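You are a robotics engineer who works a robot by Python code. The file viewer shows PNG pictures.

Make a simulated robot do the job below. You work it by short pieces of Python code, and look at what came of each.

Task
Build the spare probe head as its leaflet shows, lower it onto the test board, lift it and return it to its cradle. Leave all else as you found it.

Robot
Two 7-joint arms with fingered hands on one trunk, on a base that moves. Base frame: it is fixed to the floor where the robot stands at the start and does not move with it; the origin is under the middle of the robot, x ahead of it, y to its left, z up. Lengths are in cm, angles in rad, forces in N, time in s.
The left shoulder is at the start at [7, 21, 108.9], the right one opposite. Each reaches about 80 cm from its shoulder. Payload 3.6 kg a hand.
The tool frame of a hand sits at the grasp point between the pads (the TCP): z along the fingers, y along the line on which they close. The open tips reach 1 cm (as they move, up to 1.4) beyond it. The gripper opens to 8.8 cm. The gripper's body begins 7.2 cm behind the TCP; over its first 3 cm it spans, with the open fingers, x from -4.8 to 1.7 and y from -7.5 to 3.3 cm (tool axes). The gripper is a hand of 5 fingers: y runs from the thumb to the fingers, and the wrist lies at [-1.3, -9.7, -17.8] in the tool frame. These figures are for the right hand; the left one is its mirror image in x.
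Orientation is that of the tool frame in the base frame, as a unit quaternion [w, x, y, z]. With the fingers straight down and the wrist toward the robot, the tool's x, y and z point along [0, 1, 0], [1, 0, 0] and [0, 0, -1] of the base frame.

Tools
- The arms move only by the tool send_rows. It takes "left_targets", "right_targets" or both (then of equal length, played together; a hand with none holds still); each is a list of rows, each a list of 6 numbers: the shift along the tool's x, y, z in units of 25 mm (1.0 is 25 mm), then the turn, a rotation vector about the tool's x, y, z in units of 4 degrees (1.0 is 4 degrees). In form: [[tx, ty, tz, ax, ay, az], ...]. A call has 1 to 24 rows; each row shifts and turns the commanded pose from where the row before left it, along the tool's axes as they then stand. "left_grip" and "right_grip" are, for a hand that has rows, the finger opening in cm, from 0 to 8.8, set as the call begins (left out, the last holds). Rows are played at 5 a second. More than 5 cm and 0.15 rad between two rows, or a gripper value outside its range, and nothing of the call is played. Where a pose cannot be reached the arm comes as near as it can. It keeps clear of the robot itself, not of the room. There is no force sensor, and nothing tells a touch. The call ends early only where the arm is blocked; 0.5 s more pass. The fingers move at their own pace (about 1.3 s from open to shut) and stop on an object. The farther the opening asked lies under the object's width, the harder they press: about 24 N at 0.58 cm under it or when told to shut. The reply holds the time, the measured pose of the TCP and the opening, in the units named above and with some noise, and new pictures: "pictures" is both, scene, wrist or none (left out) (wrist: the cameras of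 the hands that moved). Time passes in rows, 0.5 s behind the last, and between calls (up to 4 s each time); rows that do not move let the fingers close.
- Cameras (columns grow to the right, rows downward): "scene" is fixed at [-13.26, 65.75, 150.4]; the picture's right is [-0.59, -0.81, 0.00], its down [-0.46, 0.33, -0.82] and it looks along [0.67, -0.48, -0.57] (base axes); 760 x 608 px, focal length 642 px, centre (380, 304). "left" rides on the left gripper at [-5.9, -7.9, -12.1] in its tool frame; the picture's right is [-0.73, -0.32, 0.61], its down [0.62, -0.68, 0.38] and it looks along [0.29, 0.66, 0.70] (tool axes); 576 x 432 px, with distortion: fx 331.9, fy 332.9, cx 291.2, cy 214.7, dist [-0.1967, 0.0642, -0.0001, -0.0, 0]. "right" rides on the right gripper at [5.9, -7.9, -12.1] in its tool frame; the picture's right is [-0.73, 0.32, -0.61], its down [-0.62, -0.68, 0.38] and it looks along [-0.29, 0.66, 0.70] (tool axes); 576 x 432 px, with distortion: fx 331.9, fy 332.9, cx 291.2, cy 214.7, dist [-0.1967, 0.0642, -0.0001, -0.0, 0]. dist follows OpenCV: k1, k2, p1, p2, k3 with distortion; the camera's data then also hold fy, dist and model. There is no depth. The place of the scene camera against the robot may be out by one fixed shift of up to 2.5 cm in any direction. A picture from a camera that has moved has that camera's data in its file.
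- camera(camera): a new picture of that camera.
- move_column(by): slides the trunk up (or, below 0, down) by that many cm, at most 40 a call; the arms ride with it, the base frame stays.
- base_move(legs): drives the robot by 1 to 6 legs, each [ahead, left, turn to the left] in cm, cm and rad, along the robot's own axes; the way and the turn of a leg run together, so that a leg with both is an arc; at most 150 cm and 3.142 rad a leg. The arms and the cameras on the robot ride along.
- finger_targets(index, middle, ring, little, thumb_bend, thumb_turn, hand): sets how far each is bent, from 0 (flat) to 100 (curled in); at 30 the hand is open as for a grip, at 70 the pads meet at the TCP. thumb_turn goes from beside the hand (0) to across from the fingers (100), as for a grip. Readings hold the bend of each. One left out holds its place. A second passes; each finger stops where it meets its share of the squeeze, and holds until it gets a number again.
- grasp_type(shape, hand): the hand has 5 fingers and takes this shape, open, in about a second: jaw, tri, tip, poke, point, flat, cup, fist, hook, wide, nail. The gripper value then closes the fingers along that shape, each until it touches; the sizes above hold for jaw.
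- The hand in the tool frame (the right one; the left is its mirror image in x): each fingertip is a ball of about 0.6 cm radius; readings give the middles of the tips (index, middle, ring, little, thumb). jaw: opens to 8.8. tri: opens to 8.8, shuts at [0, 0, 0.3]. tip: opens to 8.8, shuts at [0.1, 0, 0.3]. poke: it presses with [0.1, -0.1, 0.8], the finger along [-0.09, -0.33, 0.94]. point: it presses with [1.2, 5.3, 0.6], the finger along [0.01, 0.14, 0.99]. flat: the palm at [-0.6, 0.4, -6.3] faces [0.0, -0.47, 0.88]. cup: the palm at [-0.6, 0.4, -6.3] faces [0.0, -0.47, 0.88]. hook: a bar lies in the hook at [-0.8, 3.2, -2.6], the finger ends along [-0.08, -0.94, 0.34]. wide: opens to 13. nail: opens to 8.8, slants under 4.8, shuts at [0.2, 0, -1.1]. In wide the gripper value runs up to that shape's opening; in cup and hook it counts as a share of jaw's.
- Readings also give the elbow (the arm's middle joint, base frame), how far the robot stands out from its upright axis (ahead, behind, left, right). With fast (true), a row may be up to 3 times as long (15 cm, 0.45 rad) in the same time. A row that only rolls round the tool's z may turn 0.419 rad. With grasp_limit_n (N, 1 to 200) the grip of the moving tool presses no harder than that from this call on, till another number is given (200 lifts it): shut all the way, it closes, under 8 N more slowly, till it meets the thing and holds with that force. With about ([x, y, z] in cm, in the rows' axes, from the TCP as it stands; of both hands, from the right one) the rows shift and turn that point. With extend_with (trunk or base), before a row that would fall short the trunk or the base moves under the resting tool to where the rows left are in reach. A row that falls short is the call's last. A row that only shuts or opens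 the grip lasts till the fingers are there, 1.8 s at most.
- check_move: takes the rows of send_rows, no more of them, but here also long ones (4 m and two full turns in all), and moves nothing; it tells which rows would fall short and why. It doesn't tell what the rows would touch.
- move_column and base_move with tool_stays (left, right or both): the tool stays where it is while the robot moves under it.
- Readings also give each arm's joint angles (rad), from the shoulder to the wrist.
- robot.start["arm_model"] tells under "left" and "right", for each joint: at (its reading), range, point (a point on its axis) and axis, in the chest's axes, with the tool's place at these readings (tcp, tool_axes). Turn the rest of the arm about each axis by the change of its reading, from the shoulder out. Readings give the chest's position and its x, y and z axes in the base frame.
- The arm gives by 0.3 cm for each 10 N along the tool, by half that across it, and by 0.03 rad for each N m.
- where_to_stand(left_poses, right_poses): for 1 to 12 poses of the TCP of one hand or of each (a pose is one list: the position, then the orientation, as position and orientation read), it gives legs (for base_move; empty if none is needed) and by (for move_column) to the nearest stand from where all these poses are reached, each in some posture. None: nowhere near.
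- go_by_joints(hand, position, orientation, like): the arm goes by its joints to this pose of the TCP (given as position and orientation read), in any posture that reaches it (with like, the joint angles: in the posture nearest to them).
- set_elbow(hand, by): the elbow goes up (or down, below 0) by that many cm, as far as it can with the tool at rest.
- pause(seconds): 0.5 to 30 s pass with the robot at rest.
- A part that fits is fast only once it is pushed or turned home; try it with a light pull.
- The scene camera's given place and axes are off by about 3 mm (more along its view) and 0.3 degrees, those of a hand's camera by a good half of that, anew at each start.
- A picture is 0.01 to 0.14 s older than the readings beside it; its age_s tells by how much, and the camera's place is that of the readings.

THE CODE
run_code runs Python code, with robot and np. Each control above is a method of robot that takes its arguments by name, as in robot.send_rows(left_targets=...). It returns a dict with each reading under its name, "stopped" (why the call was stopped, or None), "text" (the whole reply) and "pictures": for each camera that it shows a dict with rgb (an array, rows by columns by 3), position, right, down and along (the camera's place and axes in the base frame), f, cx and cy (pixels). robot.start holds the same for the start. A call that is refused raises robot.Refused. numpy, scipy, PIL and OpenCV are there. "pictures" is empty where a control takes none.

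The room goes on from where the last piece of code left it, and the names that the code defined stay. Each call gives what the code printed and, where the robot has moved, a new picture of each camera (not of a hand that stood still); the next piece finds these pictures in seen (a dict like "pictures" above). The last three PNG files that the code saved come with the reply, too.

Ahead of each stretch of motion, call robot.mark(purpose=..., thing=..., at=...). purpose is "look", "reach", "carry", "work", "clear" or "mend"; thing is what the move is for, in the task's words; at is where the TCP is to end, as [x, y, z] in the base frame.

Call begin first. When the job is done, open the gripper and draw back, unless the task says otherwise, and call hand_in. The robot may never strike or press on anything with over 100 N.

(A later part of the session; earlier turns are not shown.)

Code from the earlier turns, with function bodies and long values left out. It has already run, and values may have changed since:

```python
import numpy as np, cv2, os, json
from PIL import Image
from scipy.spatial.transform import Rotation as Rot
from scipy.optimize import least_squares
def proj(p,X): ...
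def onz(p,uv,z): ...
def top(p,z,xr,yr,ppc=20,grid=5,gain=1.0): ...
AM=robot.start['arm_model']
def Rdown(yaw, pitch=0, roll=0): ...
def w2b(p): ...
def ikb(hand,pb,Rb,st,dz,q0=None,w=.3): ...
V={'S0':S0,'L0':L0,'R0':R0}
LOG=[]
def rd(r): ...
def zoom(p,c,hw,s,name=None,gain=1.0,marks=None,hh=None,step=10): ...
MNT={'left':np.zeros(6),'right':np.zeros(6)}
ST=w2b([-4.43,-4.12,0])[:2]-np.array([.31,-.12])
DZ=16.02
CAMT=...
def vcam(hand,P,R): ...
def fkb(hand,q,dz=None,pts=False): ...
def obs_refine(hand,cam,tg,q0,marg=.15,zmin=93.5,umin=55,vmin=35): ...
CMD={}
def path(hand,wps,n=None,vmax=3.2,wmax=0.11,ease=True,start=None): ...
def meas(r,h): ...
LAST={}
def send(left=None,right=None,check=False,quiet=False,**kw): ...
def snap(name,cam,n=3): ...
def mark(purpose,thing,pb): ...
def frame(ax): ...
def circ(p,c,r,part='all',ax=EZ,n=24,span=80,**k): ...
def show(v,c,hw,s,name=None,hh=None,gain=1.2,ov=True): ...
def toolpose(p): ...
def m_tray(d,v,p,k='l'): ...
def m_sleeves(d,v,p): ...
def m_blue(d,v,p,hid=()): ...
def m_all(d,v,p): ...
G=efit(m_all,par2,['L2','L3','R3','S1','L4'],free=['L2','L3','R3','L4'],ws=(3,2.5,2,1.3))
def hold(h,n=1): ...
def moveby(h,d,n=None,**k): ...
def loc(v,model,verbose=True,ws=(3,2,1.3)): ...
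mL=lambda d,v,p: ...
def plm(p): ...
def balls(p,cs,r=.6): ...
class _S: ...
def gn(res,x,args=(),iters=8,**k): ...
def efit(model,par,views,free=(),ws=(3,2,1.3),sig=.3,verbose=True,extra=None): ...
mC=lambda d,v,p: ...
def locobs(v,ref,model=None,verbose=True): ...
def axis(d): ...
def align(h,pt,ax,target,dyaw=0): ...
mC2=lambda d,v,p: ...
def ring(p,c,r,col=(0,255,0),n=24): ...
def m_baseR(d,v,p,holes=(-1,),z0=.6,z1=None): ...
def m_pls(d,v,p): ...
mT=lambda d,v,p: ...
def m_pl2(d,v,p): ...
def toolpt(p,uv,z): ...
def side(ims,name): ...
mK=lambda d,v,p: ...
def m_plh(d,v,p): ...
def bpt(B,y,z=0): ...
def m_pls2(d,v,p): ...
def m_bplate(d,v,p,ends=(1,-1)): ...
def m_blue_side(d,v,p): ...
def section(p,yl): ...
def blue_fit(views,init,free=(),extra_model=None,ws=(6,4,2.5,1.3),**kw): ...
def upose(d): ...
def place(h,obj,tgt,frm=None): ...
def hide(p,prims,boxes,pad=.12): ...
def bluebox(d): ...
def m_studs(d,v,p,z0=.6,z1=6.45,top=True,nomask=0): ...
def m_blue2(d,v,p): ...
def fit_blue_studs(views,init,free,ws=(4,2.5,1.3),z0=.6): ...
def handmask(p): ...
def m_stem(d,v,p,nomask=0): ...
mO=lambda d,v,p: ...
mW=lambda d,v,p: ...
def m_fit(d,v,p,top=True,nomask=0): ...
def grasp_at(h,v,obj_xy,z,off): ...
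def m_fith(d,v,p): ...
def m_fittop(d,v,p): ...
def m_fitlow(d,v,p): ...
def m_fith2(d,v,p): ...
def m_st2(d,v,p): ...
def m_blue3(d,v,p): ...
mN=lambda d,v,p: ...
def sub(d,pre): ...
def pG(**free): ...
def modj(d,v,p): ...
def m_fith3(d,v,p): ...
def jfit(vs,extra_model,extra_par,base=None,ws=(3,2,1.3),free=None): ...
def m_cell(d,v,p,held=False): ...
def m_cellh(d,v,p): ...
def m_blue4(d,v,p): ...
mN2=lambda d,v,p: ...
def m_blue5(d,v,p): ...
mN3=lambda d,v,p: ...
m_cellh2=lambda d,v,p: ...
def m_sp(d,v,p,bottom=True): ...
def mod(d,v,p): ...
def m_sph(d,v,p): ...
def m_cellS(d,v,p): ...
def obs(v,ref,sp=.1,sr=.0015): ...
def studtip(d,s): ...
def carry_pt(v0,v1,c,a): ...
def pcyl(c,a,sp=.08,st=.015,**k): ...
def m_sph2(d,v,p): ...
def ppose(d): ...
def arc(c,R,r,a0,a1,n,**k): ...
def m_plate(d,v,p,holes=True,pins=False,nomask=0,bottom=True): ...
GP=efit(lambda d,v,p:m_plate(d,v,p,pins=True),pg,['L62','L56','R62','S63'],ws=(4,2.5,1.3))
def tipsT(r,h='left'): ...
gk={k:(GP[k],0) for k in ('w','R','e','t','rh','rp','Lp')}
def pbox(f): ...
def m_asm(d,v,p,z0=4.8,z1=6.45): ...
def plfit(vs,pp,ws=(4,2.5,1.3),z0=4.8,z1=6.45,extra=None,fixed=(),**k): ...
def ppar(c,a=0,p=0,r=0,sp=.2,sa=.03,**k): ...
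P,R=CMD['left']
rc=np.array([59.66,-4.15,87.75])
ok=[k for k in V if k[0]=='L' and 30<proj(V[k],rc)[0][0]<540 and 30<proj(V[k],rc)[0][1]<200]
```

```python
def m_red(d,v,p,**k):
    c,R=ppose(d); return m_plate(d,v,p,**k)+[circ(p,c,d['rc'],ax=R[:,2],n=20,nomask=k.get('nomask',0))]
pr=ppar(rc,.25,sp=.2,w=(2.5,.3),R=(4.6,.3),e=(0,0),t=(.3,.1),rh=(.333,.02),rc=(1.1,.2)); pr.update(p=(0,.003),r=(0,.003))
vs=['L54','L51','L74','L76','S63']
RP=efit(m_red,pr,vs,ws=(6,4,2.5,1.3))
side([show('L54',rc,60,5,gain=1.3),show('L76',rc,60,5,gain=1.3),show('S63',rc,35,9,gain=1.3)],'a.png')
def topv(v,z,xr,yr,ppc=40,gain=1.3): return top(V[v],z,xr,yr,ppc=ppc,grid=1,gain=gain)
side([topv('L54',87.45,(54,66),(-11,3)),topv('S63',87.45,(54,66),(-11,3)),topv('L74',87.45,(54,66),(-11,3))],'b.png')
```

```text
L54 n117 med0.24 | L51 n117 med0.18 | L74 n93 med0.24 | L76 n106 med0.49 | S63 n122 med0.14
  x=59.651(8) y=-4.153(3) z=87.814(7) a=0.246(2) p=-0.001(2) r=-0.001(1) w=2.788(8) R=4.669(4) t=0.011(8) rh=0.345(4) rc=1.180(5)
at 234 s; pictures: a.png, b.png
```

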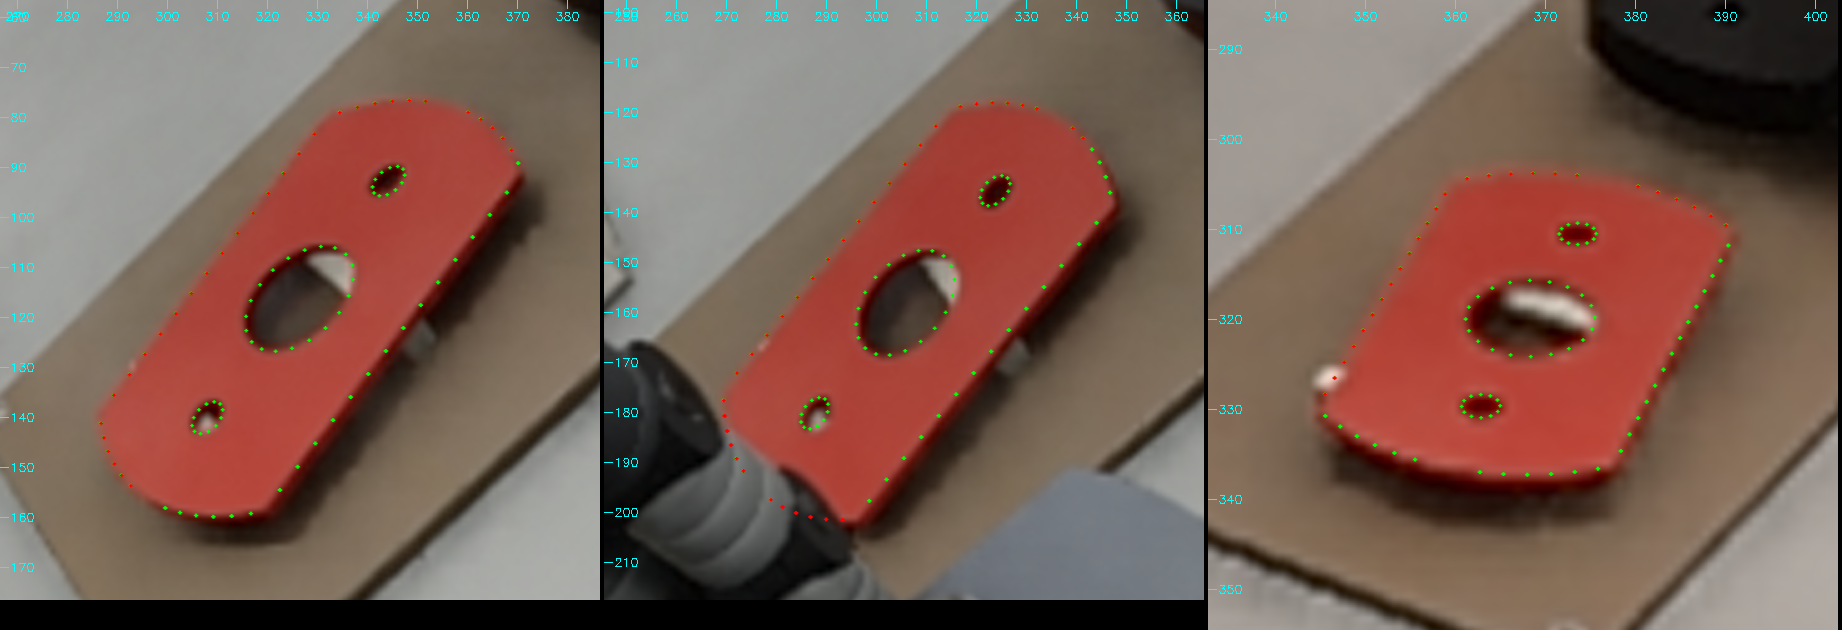

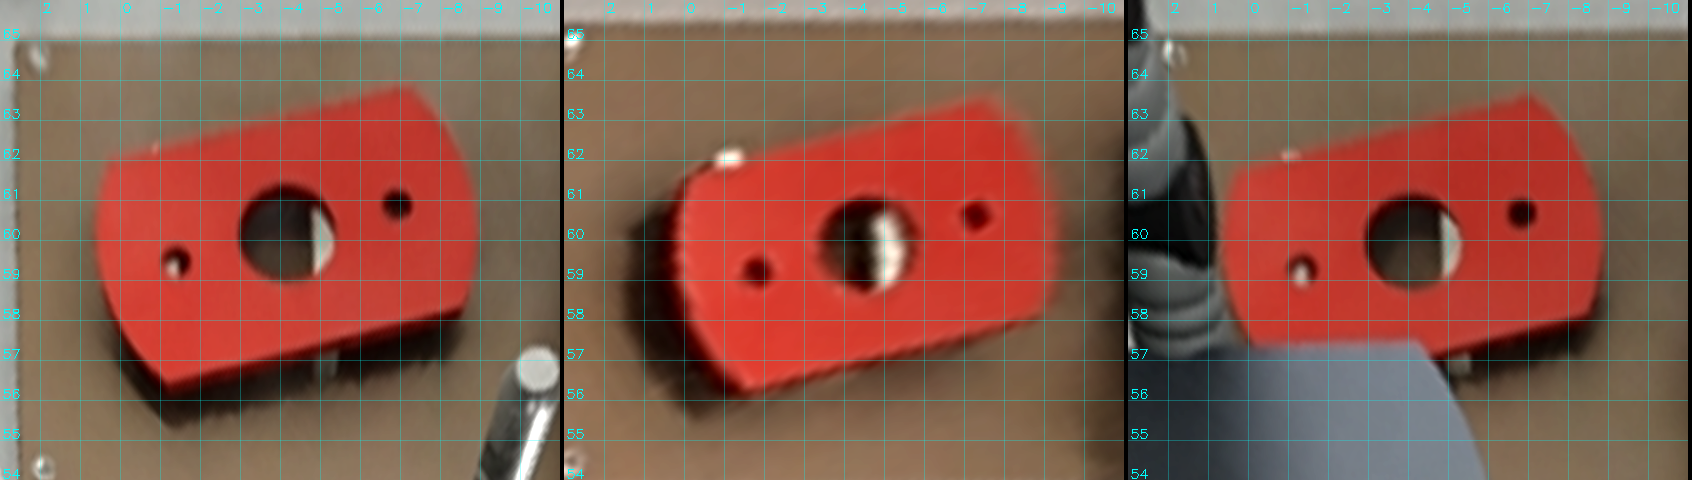

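```python
RP['t']=.32
Ps=[meas(r,'right') for r in LOG if 'cmd' in r and np.allclose(r['cmd']['right'][0],CMD['right'][0])]
print(len(Ps),np.mean([p[0] for p in Ps],0)-CMD['right'][0],np.std([p[0] for p in Ps],0),np.mean([Rot.from_matrix(p[1]@CMD['right'][1].T).as_rotvec() for p in Ps],0)*1000)
print(MNT)
for h,pre in (('left','L'),('right','R')):
    E=[]
    for k in V:
        if k[0]==pre and 'last' in V[k] and 'rd' in V[k]:
            P,R=toolpose(V[k]); Pm,Rm=meas(V[k]['rd'],h); E.append(np.r_[(P-Pm)@R,Rot.from_matrix(R.T@Rm).as_rotvec()*1000])
    print(h,len(E),np.median(E,0),np.std(E,0))
tgs=np.array([[42.8,-6,99.8],[42.8,-.4,99.8],[42.8,-3.2,105],[42.8,-3.2,92],[40,-3.2,97]])
qL=np.array(LAST['left_joint angles']); qR=np.array(LAST['right_joint angles'])
print(AM['left']['range'],AM['right']['range'])
for cam in ([49,16,106],[52,15,107],[54,13,108],[50,18,109],[55,16,110]):
    for q0 in (qL,np.array(V['L71']['rd']['left_joint angles'])):
        obs_refine('left',np.array(cam,float),tgs,q0,zmin=95)
```

```text
97 [-0.203  0.095  0.15 ] [0.069 0.075 0.059] [-3.302  2.499  2.027]
{'left': array([ 0.071,  0.002,  0.044, -0.   , -0.001, -0.002]), 'right': array([ 0.074,  0.074, -0.165, -0.002, -0.   ,  0.   ])}
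left 65 [ 0.035  0.03   0.036 -0.205  1.187  0.037] [0.064 0.06  0.078 2.011 1.656 1.486]
right 56 [ 0.073 -0.075 -0.011  1.485  2.819 -0.264] [0.059 0.059 0.075 0.969 1.426 0.749]
[[-1.15192, 2.96706], [-0.40143, 2.56563], [-2.56563, 2.56563], [0.03491, 2.51327], [-2.86234, 2.86234], [-1.41372, 1.41372], [-3.00197, 3.00197]] [[-1.15192, 2.96706], [-0.40143, 2.56563], [-2.56563, 2.56563], [0.03491, 2.51327], [-2.86234, 2.86234], [-1.41372, 1.41372], [-3.00197, 3.00197]]
cost 0.07 q [ 1.201  0.854 -1.547  1.552  2.392 -1.237  1.72 ] cam [ 48.999  15.999 106.004] P [ 37.864   6.626 100.491] elbow [ 21.948  40.261 116.887] wrist [ 44.761  23.77  108.858]
  axes [-0.917  0.34   0.209 -0.223  0.    -0.975 -0.331 -0.941  0.075] [[501, 239], [460, 229], [527, 320], [427, 138], [427, 220]]
cost 410.56 q [ 1.259  0.304 -1.95   1.325  1.018 -0.969  1.434] cam [43.232 -2.994 93.878] P [45.955  3.028 79.787] elbow [ 29.398  25.641 114.674] wrist [42.587  4.183 99.758]
  axes [-0.112  0.994 -0.014  0.938  0.101 -0.333 -0.329 -0.05  -0.943] [[299, 322], [579, 158], [441, 257], [536, 321], [283, 44]]
cost 0.07 q [ 1.226  0.771 -1.5    1.458  2.435 -1.264  1.938] cam [ 51.998  14.999 107.003] P [ 41.332   4.449 102.861] elbow [ 23.782  38.325 116.981] wrist [ 47.362  22.14  110.747]
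  axes [-0.908  0.222  0.356 -0.367 -0.008 -0.93  -0.203 -0.975  0.088] [[422, 244], [376, 228], [421, 320], [375, 139], [359, 215]]
cost 426.44 q [ 1.249  0.307 -1.932  1.323  1.012 -0.981  1.415] cam [43.25  -3.004 93.912] P [45.992  3.052 79.839] elbow [ 29.307  25.697 114.462] wrist [42.666  4.156 99.82 ]
  axes [-0.105  0.994 -0.01   0.938  0.096 -0.334 -0.331 -0.044 -0.943] [[300, 322], [580, 154], [442, 256], [536, 322], [281, 41]]
cost 0.07 q [ 1.334  0.679 -1.583  1.385  2.46  -1.264  2.125] cam [ 53.997  13.    108.004] P [ 43.58    2.2   103.867] elbow [ 26.061  36.049 118.855] wrist [ 49.389  19.376 112.964]
  axes [-0.874  0.119  0.471 -0.467  0.061 -0.882 -0.134 -0.991  0.002] [[378, 249], [327, 222], [356, 320], [351, 140], [322, 210]]
cost 425.48 q [ 1.239  0.308 -1.913  1.318  1.006 -0.992  1.391] cam [43.267 -3.019 93.938] P [46.046  3.07  79.887] elbow [ 29.209  25.733 114.223] wrist [42.773  4.119 99.879]
  axes [-0.094  0.996 -0.005  0.938  0.087 -0.335 -0.334 -0.036 -0.942] [[301, 321], [581, 149], [443, 254], [536, 324], [278, 39]]
cost 0.06 q [ 1.319  0.893 -1.612  1.552  2.327 -1.264  1.702] cam [ 49.999  17.999 109.003] P [ 39.359   9.522 101.44 ] elbow [ 21.89   41.103 119.416] wrist [ 45.616  25.573 112.151]
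  axes [-0.928  0.344  0.144 -0.116  0.101 -0.988 -0.354 -0.934 -0.054] [[503, 254], [462, 242], [527, 320], [433, 170], [436, 241]]
cost 497.51 q [ 1.255  0.311 -1.942  1.336  1.003 -0.978  1.459] cam [43.242 -2.966 93.97 ] P [45.926  3.057 79.872] elbow [ 29.326  25.825 114.595] wrist [42.431  4.219 99.82 ]
  axes [-0.13   0.991 -0.018  0.937  0.117 -0.328 -0.323 -0.059 -0.944] [[294, 322], [582, 161], [440, 260], [537, 321], [281, 39]]
cost 0.07 q [ 1.39   0.729 -1.61   1.377  2.447 -1.264  2.092] cam [ 54.996  15.999 110.003] P [ 45.252   5.029 104.812] elbow [ 25.473  37.313 120.327] wrist [ 49.847  22.07  114.811]
  axes [-0.909  0.078  0.41  -0.405  0.075 -0.911 -0.102 -0.994 -0.037] [[372, 261], [329, 237], [356, 320], [346, 167], [322, 228]]
cost 519.28 q [ 1.242  0.312 -1.917  1.328  0.999 -0.993  1.422] cam [43.272 -2.99  94.004] P [45.998  3.088 79.937] elbow [ 29.213  25.848 114.305] wrist [42.609  4.165 99.909]
  axes [-0.114  0.993 -0.01   0.938  0.104 -0.331 -0.328 -0.047 -0.943] [[297, 321], [582, 153], [441, 256], [537, 324], [278, 36]]
at 234 s; pictures: none, as the robot has not moved
```

```python
def obs_left(cam,tg,q0,Ymin=11,marg=.17,zmin=94.5,wc=1):
    hand='left'; lo,hi=np.array(AM[hand]['range']).T
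    def f(q):
        P,R=fkb(hand,q); p=vcam(hand,P,R); uv=proj(p,tg); u=582-uv[:,0]
        return np.concatenate([(p['position']-cam)*wc, np.maximum(0,50-u)*.1, np.maximum(0,u-225)*.1,np.maximum(0,35-uv[:,1])*.1,np.maximum(0,uv[:,1]-320)*.1,
           np.maximum(0,marg-np.minimum(q-lo,hi-q))*30,(q-q0)*.5,[max(0,zmin-P[2])*2,max(0,Ymin-P[1])*2]])
    s=least_squares(f,q0,bounds=(lo,hi)); q=s.x; P,R,J=fkb(hand,q,pts=True); p=vcam(hand,P,R)
    print('cost %.2f'%s.cost,'q',q,'cam',p['position'],'P',P,'elbow',J[3],'wrist',J[5]); print('  axes',R.T.ravel(),proj(p,tg).round().astype(int).tolist())
    return q,P,R
print(fkb('left',qR)[0],fkb('right',qR)[0],fkb('left',qL)[0])
sol={}
for cam in ([49,19,108],[51,19,109],[53,18,110],[50,21,110]):
    for nm,q0 in (('m',qR*[1,1,1,1,1,1,1]),('l',qL)):
        print(cam,nm,end=' '); sol[tuple(cam),nm]=obs_left(np.array(cam,float),tgs,q0)
```

```text
[53.66   8.947 95.667] [ 53.647 -12.98   95.695] [42.701 -3.605 97.494]
[49, 19, 108] m cost 0.09 q [ 1.237  0.552 -1.571  0.861  2.454 -1.245 -0.496] cam [ 48.937  19.101 108.071] P [48.744 10.971 94.801] elbow [ 27.221  32.641 115.862] wrist [ 54.295  26.551 106.547]
  axes [ 0.41   0.506 -0.759  0.652 -0.745 -0.145 -0.638 -0.435 -0.635] [[479, 93], [482, 130], [532, 35], [425, 189], [493, 159]]
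[49, 19, 108] l cost 0.97 q [ 1.462  0.92  -1.83   1.565  2.496 -1.244  1.695] cam [ 49.376  19.777 108.252] P [ 38.372  10.766 101.931] elbow [ 21.698  41.748 121.89 ] wrist [ 45.014  27.134 111.906]
  axes [-0.921  0.298  0.251 -0.233  0.093 -0.968 -0.311 -0.95  -0.016] [[515, 254], [482, 240], [535, 320], [456, 164], [452, 234]]
[51, 19, 109] m cost 0.39 q [ 1.367  0.448 -1.814  0.685  2.693 -1.249 -0.785] cam [ 50.469  19.251 109.284] P [52.143 10.92  96.244] elbow [ 29.233  29.768 118.399] wrist [ 56.661  26.177 108.827]
  axes [ 0.593  0.454 -0.664  0.598 -0.801 -0.013 -0.538 -0.39  -0.747] [[491, 96], [504, 134], [533, 34], [457, 197], [518, 156]]
[51, 19, 109] l cost 0.43 q [ 1.44   0.868 -1.799  1.472  2.441 -1.244  1.506] cam [ 51.022  19.109 109.066] P [ 40.474  10.963 101.028] elbow [ 22.799  40.623 121.392] wrist [ 46.829  26.963 111.757]
  axes [-0.917  0.391  0.077 -0.048  0.081 -0.996 -0.396 -0.917 -0.056] [[505, 258], [465, 251], [532, 320], [432, 182], [440, 250]]
[53, 18, 110] m cost 2.57 q [ 1.42   0.405 -1.866  0.639  2.694 -1.26  -0.832] cam [ 51.206  18.609 110.787] P [53.462 10.799 97.514] elbow [ 29.921  28.572 119.685] wrist [ 57.708  25.253 111.099]
  axes [ 0.659  0.456 -0.598  0.563 -0.827 -0.009 -0.499 -0.33  -0.801] [[496, 93], [513, 135], [536, 33], [469, 194], [527, 152]]
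[53, 18, 110] l cost 0.47 q [ 1.497  0.775 -1.885  1.335  2.48  -1.245  1.257] cam [ 52.964  18.063 110.058] P [ 42.928  10.976 100.503] elbow [ 24.813  38.52  122.244] wrist [ 49.399  26.451 111.912]
  axes [-0.862  0.501 -0.081  0.124  0.053 -0.991 -0.492 -0.864 -0.108] [[499, 262], [453, 265], [532, 320], [416, 201], [435, 266]]
[50, 21, 110] m cost 0.03 q [ 1.19   0.521 -1.301  0.767  2.388 -1.244 -0.75 ] cam [ 49.951  20.997 110.009] P [53.524 10.999 98.629] elbow [ 27.381  31.881 115.235] wrist [ 55.775  28.198 109.147]
  axes [ 0.639  0.393 -0.661  0.638 -0.751  0.17  -0.429 -0.531 -0.731] [[502, 148], [515, 182], [532, 92], [477, 245], [532, 203]]
[50, 21, 110] l cost 0.40 q [ 1.374  0.954 -1.672  1.553  2.343 -1.244  1.619] cam [ 49.987  20.99  110.017] P [ 40.023  12.383 101.717] elbow [ 20.738  42.4   120.689] wrist [ 45.278  28.477 112.893]
  axes [-0.941  0.328  0.082 -0.051  0.104 -0.993 -0.334 -0.939 -0.082] [[505, 264], [471, 253], [532, 320], [439, 190], [445, 254]]
at 234 s; pictures: none, as the robot has not moved
```

```python
qO,PO,RO=obs_left(np.array([49.5,19.5,109.]),tgs,qR,zmin=96)
P,R=CMD['left']
PO=PO+[.2,.2,-.55]
P1=P+[0,0,.7]
mid=Rot.from_rotvec(Rot.from_matrix(RO@R.T).as_rotvec()*.45).as_matrix()@R
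rows=[(P,R),(P1,R)]+path('left',[P1+[0,0,2.6],P1+[.3,1.2,4.4],(np.array([46,6,101.5]),mid),(PO,RO)],start=(P1,R),n=20)
print(np.array([r[0] for r in rows])); print(np.degrees(Rot.from_matrix(RO@R.T).magnitude()))
send(left=rows,check=True)
```

```text
cost 0.03 q [ 1.197  0.523 -1.361  0.813  2.294 -1.244 -0.649] cam [ 49.461  19.55  109.031] P [51.881 10.986 96.261] elbow [ 27.39   31.876 115.253] wrist [ 55.423  26.678 108.62 ]
  axes [ 0.6    0.46  -0.654  0.626 -0.779  0.027 -0.498 -0.425 -0.756] [[494, 99], [505, 135], [532, 35], [461, 201], [522, 159]]
[[ 42.89   -3.405  96.95 ]
 [ 42.89   -3.405  97.65 ]
 [ 42.89   -3.405  98.717]
 [ 42.89   -3.405  99.974]
 [ 43.024  -2.852 101.539]
 [ 43.316  -1.75  102.048]
 [ 43.624  -0.617 102.027]
 [ 43.974   0.649 101.982]
 [ 44.366   1.992 101.91 ]
 [ 44.805   3.34  101.811]
 [ 45.292   4.609 101.689]
 [ 45.829   5.713 101.546]
 [ 46.419   6.631 101.338]
 [ 47.067   7.492 100.939]
 [ 47.757   8.283 100.38 ]
 [ 48.472   8.989  99.705]
 [ 49.191   9.597  98.963]
 [ 49.892  10.103  98.198]
 [ 50.554  10.506  97.456]
 [ 51.154  10.814  96.772]
 [ 51.67   11.036  96.182]
 [ 52.081  11.186  95.711]]
65.50017966645856
every row is in reach
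left fingertips at the last pose, as now bent (base frame): [[46.1, 28.2, 96.0], [46.7, 29.1, 95.1], [45.8, 35.1, 98.5], [46.3, 35.9, 98.1], [40.9, 31.6, 95.4]]
at 234 s; pictures: scene
```

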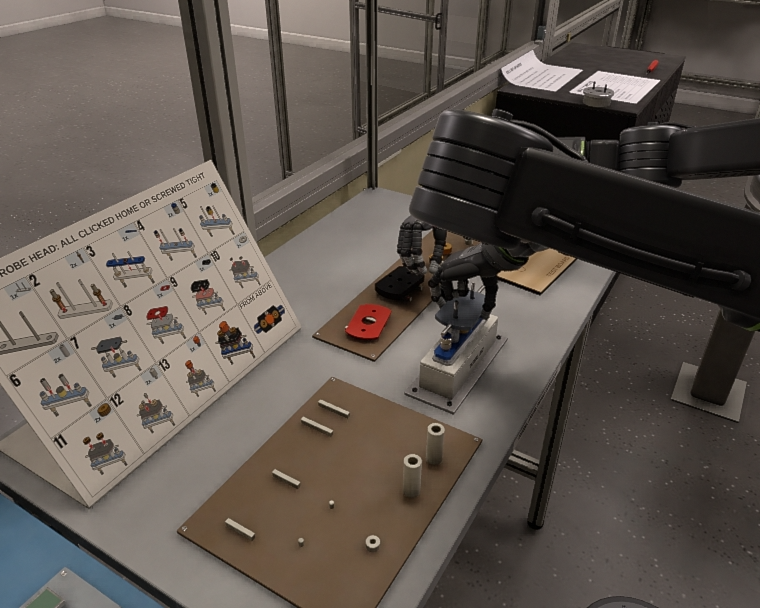

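```python
mark('clear','grey plate',PO)
send(left=rows,left_grip=6.2)
print(LAST['left_joint angles'],w2b(LAST['left_elbow']))
snap('L77','left'); snap('R77','right'); snap('S77','scene'); obs('R77','R74')
d=plfit(['L77','R77'],ppar((42.75,-3.25,97.08),.008,sp=.1,sa=.015,**gk),z0=5.4,ws=(5,3,2,1.3))
side([show('L77',(42.8,-3.2,96),85,5,gain=1.3),show('R77',(42.8,-3.2,96),85,5),],'a.png')
```

```text
left cmd [52.081 11.186 95.711] err [-0.069 -0.027 -0.131] rot mrad [-3.  3. -7.] w 6.27 mg 0.21 j6 chest z 124.85
[1.267, 0.524, -1.552, 0.803, 2.471, -1.203, -0.719] [ 27.372  31.955 116.31 ]
L77 n245 med0.11 | R77 n265 med0.19
  bx=42.773(15) by=-3.224(19) ba=0.010(1) ux=42.719(8) uy=-3.173(13) ua=0.004(2) bp=-0.001(2) br=-0.000(2) f_x=42.690(10) f_y=-3.237(14) f_z=97.117(7) f_a=0.011(1) f_p=0.003(2) f_r=0.003(1)
   L77 dpose [-0.047 -0.287 -0.067] [ 0.9 -1.4 -1.4]
   R77 dpose [-0.005  0.072  0.033] [-1.  -0.4  0.5]
L hole bottom - stud tip [-0.081 -0.013 -3.314]
R hole bottom - stud tip [-0.078 -0.013 -3.329]
at 241 s; pictures: scene, left, a.png
```

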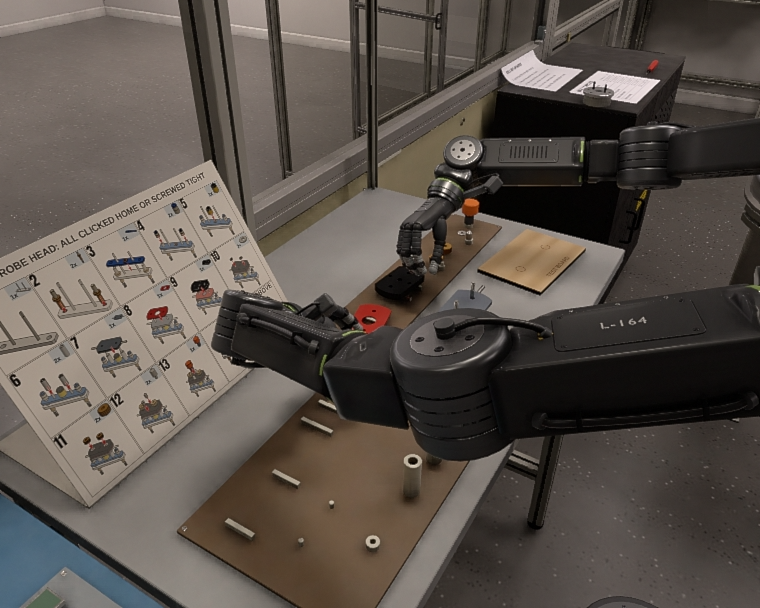

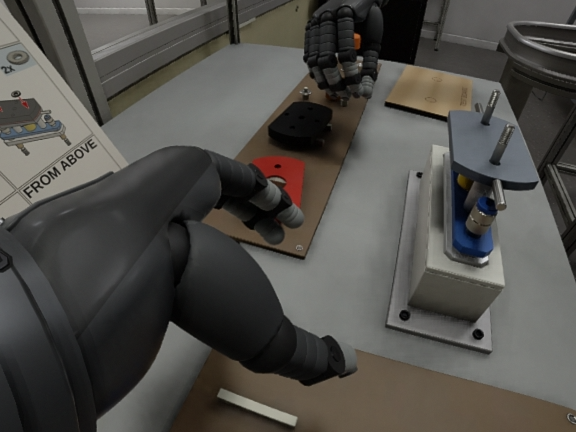

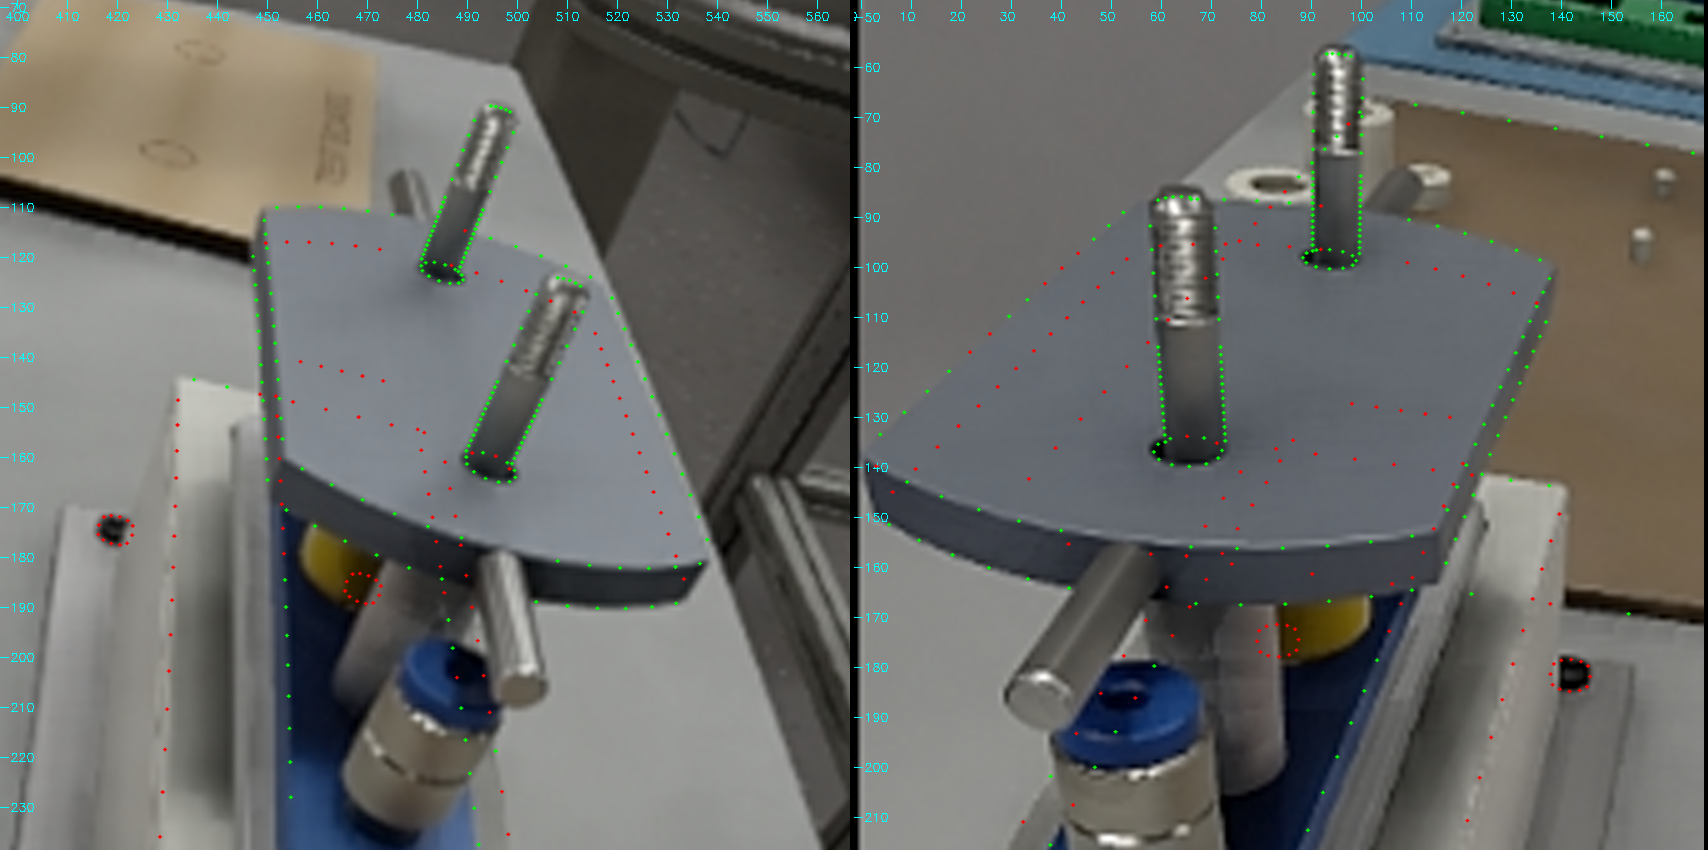

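```python
G.update({k:d[k] for k in ('bx','by','ba','ux','uy','ua')}); GP.update({k:d['f_'+k] for k in 'xyza'}); GP.update(p=0,r=0)
cs=onz(V['S63'],[(313,336),(374,361),(501,227)],86.52); print(cs)
print(onz(V['L77'],[(304,256),(381,60)],86.52),onz(V['R77'],[(231,213)],86.52))
pt={'rx':(59.55,.3),'ry':(-24.5,.6),'rz':(86.55,.15),'ra':(0,.02),'rw':(5.85,.3),'rl':(27.2,.6)}
for v in ('L77','R77','L54','L74','L68','L63'): V[v]['mask']=handmask(V[v])
T_=efit(lambda d,v,p:m_tray(d,v,p,'r'),pt,['L77','R77','L54','L74','L63','S63','S1'],ws=(8,5,3,2,1.3))
side([show('L77',(300,160),130,3.5),show('S63',(400,290),120,3.5)],'a.png')
```

```text
[[ 65.868   2.818  86.52 ]
 [ 54.075   2.988  86.52 ]
 [ 54.69  -48.318  86.52 ]]
[[ 54.231   2.658  86.52 ]
 [ 55.042 -50.739  86.52 ]] [[54.302  2.777 86.52 ]]
L77 n52 med0.17 | R77 n19 med0.13 | L54 n29 med0.13 | L74 n18 med0.16 | L63 n28 med0.14 | S63 n37 med0.08 | S1 n64 med0.07
  rx=60.415(14) ry=-24.312(48) rz=86.567(14) ra=0.008(1) rw=6.022(9) rl=27.213(48)
at 241 s; pictures: a.png
```

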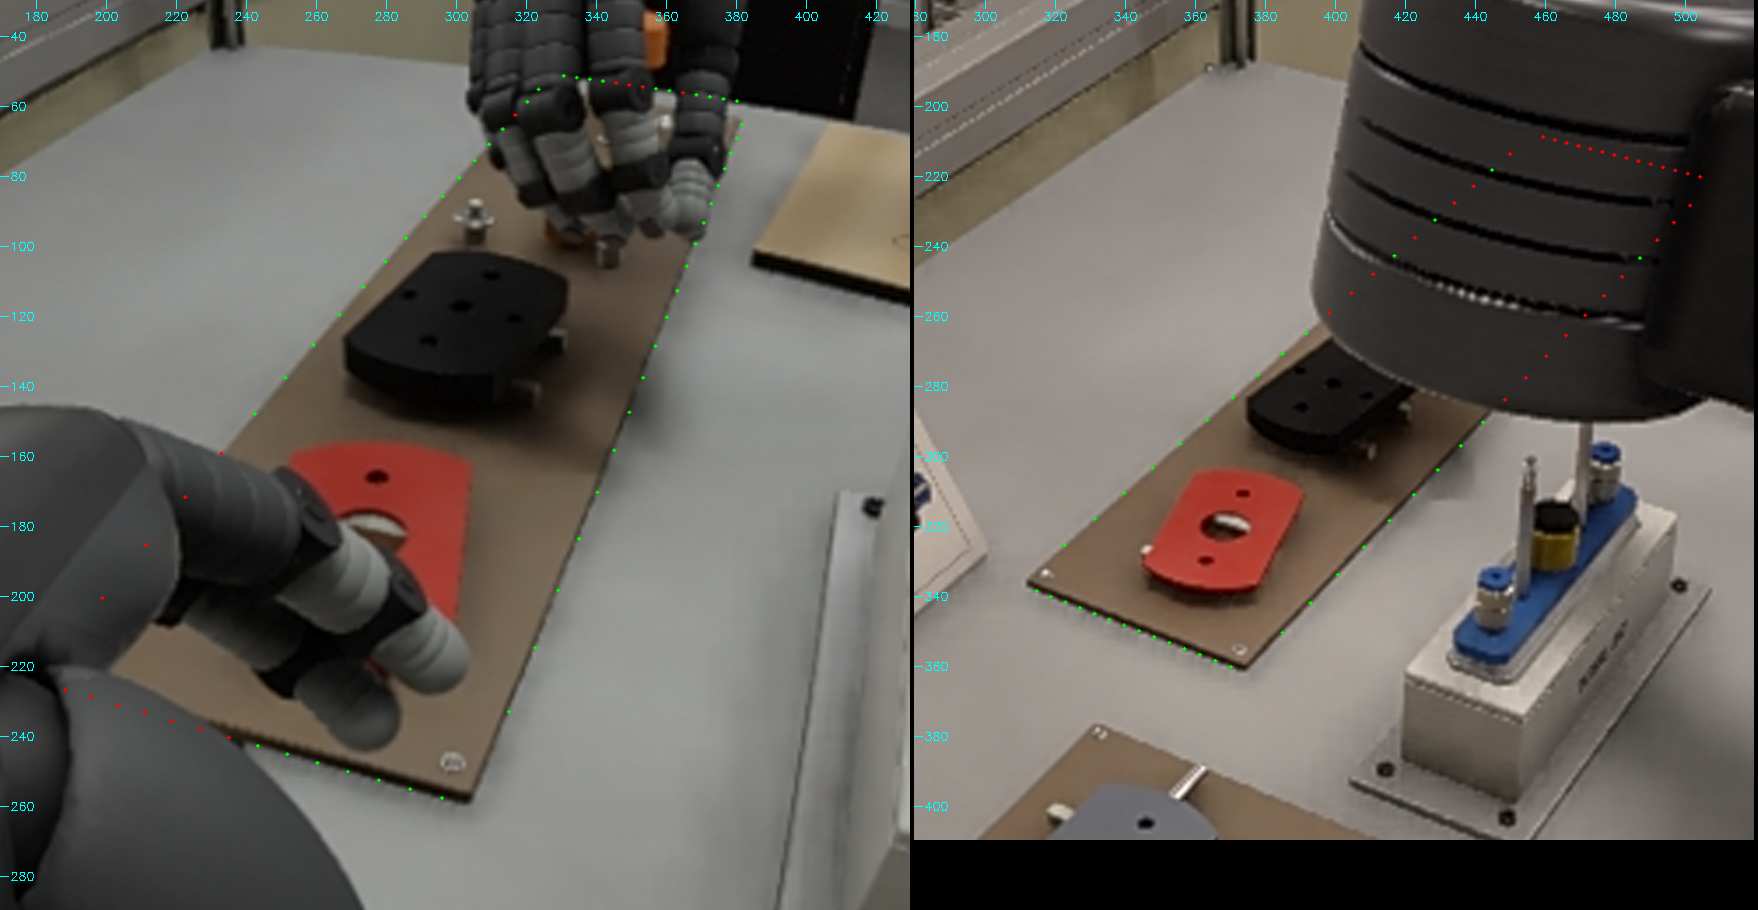

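```python
pt={'rx':(60.4,.1),'ry':(-22.72,.2),'rz':(86.56,.05),'ra':(.008,.005),'rw':(6.02,.1),'rl':(25.62,.2)}
T_=efit(lambda d,v,p:m_tray(d,v,p,'r'),pt,['L77','R77','L54','L74','L63','S77','S1'],ws=(2.5,1.3)); G.update(T_)
Rr=Rdown(np.degrees(RP['a'])); rcen=ppose(RP)[0]
qR=np.array(LAST['right_joint angles'])
def armpts(P,R,q0=None,hand='right'):
    o=ikb(hand,P+[-.3,-.25,.6],R,ST,DZ,q0=qR if q0 is None else q0); q=o[0] if isinstance(o,tuple) else o
    P_,R_,J=fkb(hand,q,pts=True); lo,hi=np.array(AM[hand]['range']).T
    print('q',q,'mg %.2f'%np.minimum(q-lo,hi-q).min(),'err %.2f'%np.linalg.norm(P_-P-[-.3,-.25,.6]),'elbow',J[3],'wrist',J[5],'cam',P+R@CAMT[hand][0]); return q
armpts(rcen+[0,0,.1],Rr); armpts(np.array([42.8,-3.2,97.5]),Rdown(0)); armpts(np.array([60.86,-16.33,88.5]),Rdown(-5))
H=np.r_[rcen[:2],90.4]+Rr@[.1,0,0]
P,R=CMD['right']
rows=path('right',[(np.array([58.5,-6.5,94.]),Rot.from_rotvec(Rot.from_matrix(Rr@R.T).as_rotvec()*.8).as_matrix()@R),(H,Rr)],n=14)
send(right=rows+[(H-[0,0,2.5],Rr)],check=True)
```

```text
L77 n50 med0.12 | R77 n18 med0.11 | L54 n31 med0.12 | L74 n20 med0.17 | L63 n29 med0.14 | S77 n46 med0.11 | S1 n66 med0.09
  rx=60.407(14) ry=-22.882(31) rz=86.561(14) ra=0.008(1) rw=6.026(9) rl=25.784(31)
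q [ 1.155  0.228 -1.468  1.048  0.765 -0.868  0.792] mg 0.55 err 0.00 elbow [ 29.156 -27.158 112.927] wrist [ 50.256  -7.992 106.297] cam [ 50.587  -0.378 100.004]
q [ 1.829  0.295 -2.151  1.979  0.9   -1.15   1.946] mg 0.26 err 0.00 elbow [ 30.528 -29.595 131.137] wrist [ 32.81   -4.722 115.886] cam [ 34.93   2.67 109.59]
q [ 1.202  0.449 -1.537  1.159  0.737 -0.938  1.079] mg 0.48 err 0.00 elbow [ 28.091 -33.738 114.685] wrist [ 50.791 -16.996 106.883] cam [ 53.532  -9.796 100.59 ]
every row is in reach
right fingertips at the last pose, as now bent (base frame): [[57.0, 20.3, 87.7], [57.9, 19.1, 87.6], [58.8, 18.1, 88.0], [59.7, 17.1, 89.0], [55.5, 18.5, 87.7]]
at 241 s; pictures: scene
```

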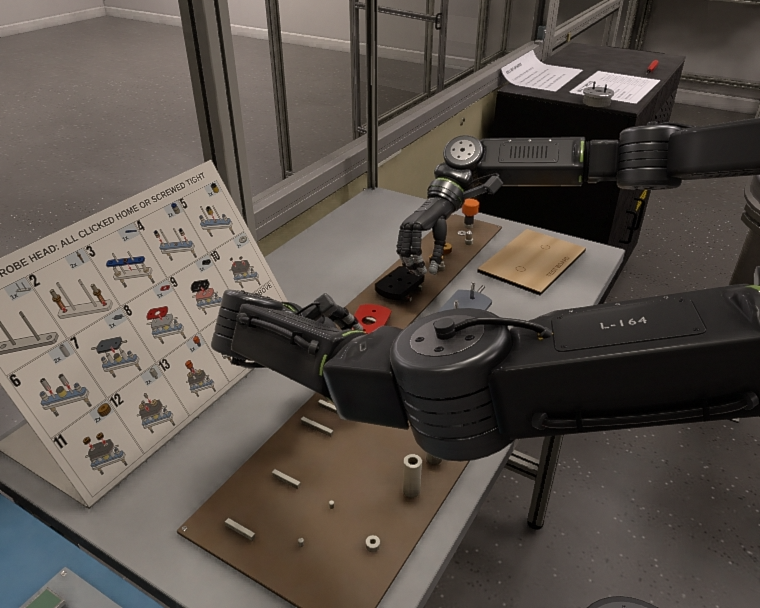

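```python
mark('reach','red plate',H)
send(right=rows,right_grip=6.5)
r=robot.grasp_type(shape='tri',hand='right'); LAST.update(rd(r)); print(r['right_fingertips'])
snap('R78','right'); snap('L78','left'); snap('S78','scene'); obs('L78','L77')
def m_far(d,v,p): return m_tray(d,v,p,'r')
def m_grey(d,v,p): return m_plate(GP,v,p,holes=False)
def mLobs(d,v,p): return hide(p,m_asm(d,v,p,z0=5.4),[pbox(GP)])+m_grey(d,v,p)+m_far(d,v,p)
loc('L78',mLobs)
P,R=loc('R78',lambda d,v,p:m_far(d,v,p)+m_tray(d,v,p)+m_red(RP,v,p),ws=(5,3,2,1.3)); print((rcen-P)@R)
side([show('R78',(270,240),130,3.5),show('L78',rcen+[0,0,2],70,6)],'a.png')
```

```text
right cmd [59.626 -4.056 90.4  ] err [-0.127  0.205  0.12 ] rot mrad [ 0.  3. -2.] w 6.75 mg 0.52 j6 chest z 124.83
[[0.66, 4.88, 0.26], [-0.73, 4.89, 0.49], [-2.08, -0.52, -4.19], [-3.04, -0.8, -4.77], [-0.06, -4.95, 0.08]]
L78 n260 med0.14
   L78 dpose [-0.006  0.024 -0.036] [-1.4  0.5 -0.2]
   tool [51.929 11.002 95.549] -cmd [-0.152 -0.184 -0.162] [-4.7 -0.2 -4.2]
R78 n97 med0.21
   R78 dpose [ 0.045 -0.126  0.17 ] [ 0.8  0.4 -2.1]
   tool [59.422 -3.981 90.585] -cmd [-0.204  0.075  0.185] [-0.5  2.  -3.4]
[-0.222  0.186  2.77 ]
at 245 s; pictures: scene, right, a.png
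```

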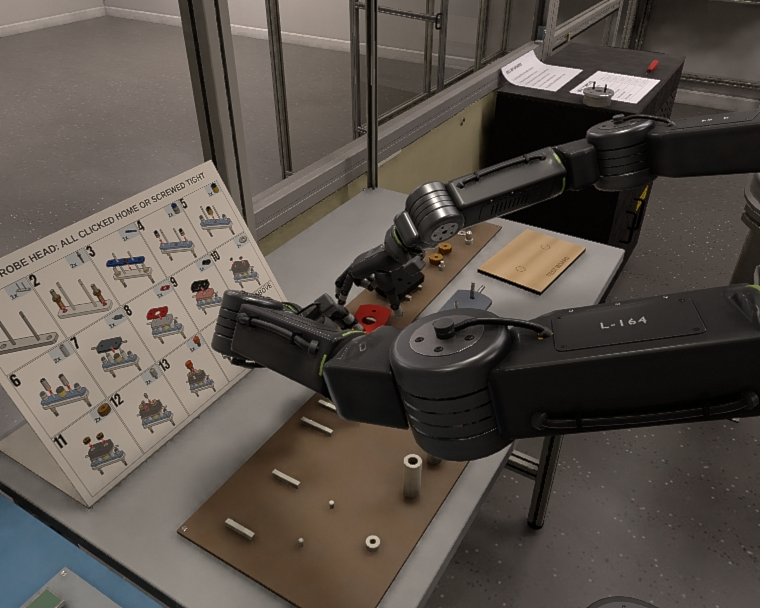

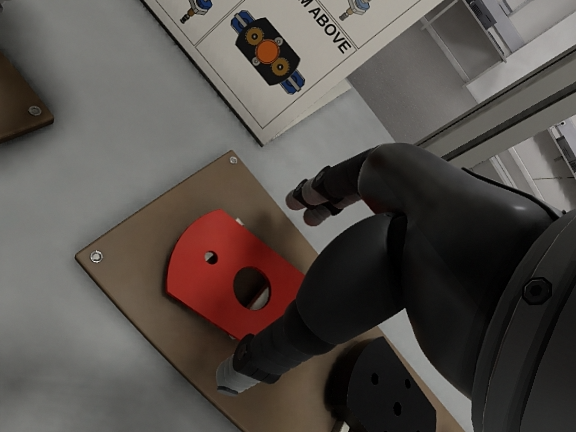

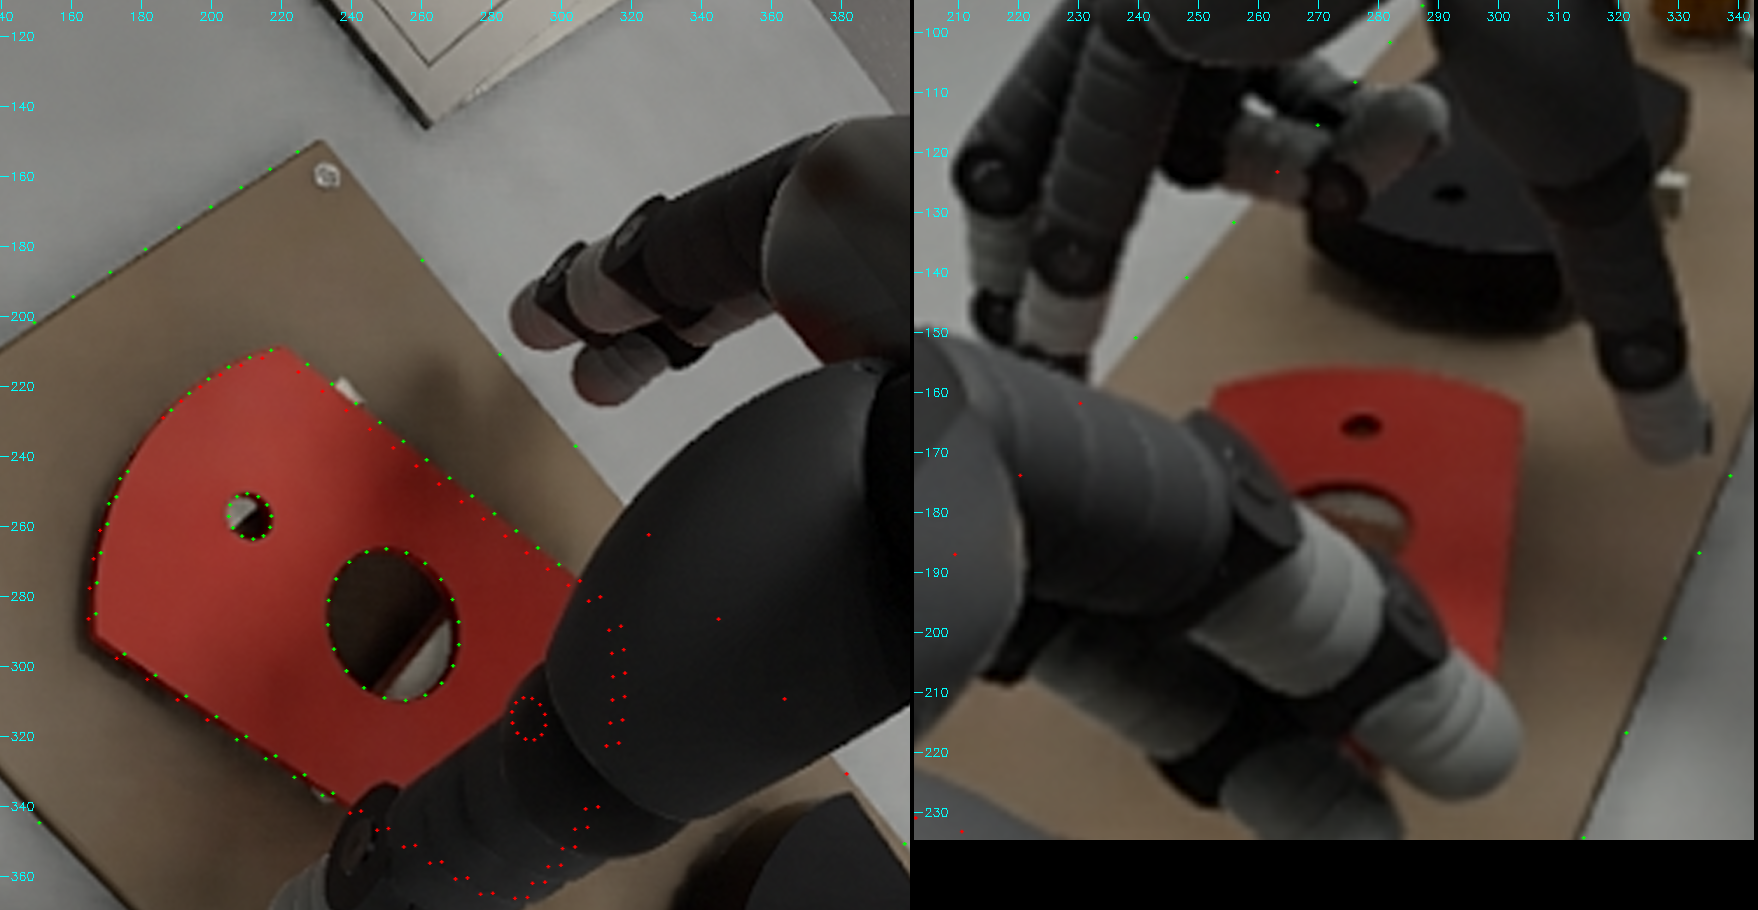

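```python
Pg=CMD['right'][0]+Rr@[-.14,.18,0]; Pg[2]=87.8
mark('reach','red plate',Pg)
send(right=path('right',[Pg],n=5),right_grip=6.4)
snap('R79','right'); snap('L79','left'); obs('L79','L78'); loc('L79',mLobs,False)
mRred=lambda d,v,p:m_far(d,v,p)+m_tray(d,v,p)+m_red(RP,v,p)
P,R=loc('R79',mRred,ws=(4,2.5,1.3)); print((rcen-P)@R,LAST['right_fingertips'])
tb=[P+R@np.array(t) for t in LAST['right_fingertips']]; print(np.array(tb))
def ballmarks(p,cs,r=.6):
    o=[]
    for c in cs:
        e1,e2,_=frame(c-p['position']); a=np.linspace(0,2*np.pi,24,endpoint=False); o.append(proj(p,c+r*(np.outer(np.cos(a),e1)+np.outer(np.sin(a),e2))))
    return o
tb=[tb[i] for i in (0,1,4)]
side([zoom(V['R79'],(270,280),110,4,gain=1.4,marks=ballmarks(V['R79'],tb)),zoom(V['L79'],(290,175),50,8,gain=1.4,marks=ballmarks(V['L79'],tb))],'a.png')
```

```text
right cmd [59.835 -4.148 87.8  ] err [-0.081  0.104  0.14 ] rot mrad [ 0.  3. -2.] w 6.42 mg 0.58 j6 chest z 124.83
R79 n84 med0.33
   R79 dpose [-0.183 -0.132  0.1  ] [ 4.2  1.4 -1.5]
   tool [59.532 -4.125 87.904] -cmd [-0.303  0.023  0.104] [ 1.8  3.2 -3.1]
[-0.056  0.109  0.09 ] [[0.72, 3.81, 0.38], [-0.72, 3.84, 0.32], [-2.1, -0.6, -4.65], [-3.08, -0.75, -5.21], [0.06, -3.88, 0.37]]
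[[63.055 -2.508 87.516]
 [63.431 -3.899 87.572]
 [59.47  -6.315 92.551]
 [59.562 -7.304 93.109]
 [55.751 -5.    87.545]]
at 247 s; pictures: scene, right, a.png
```

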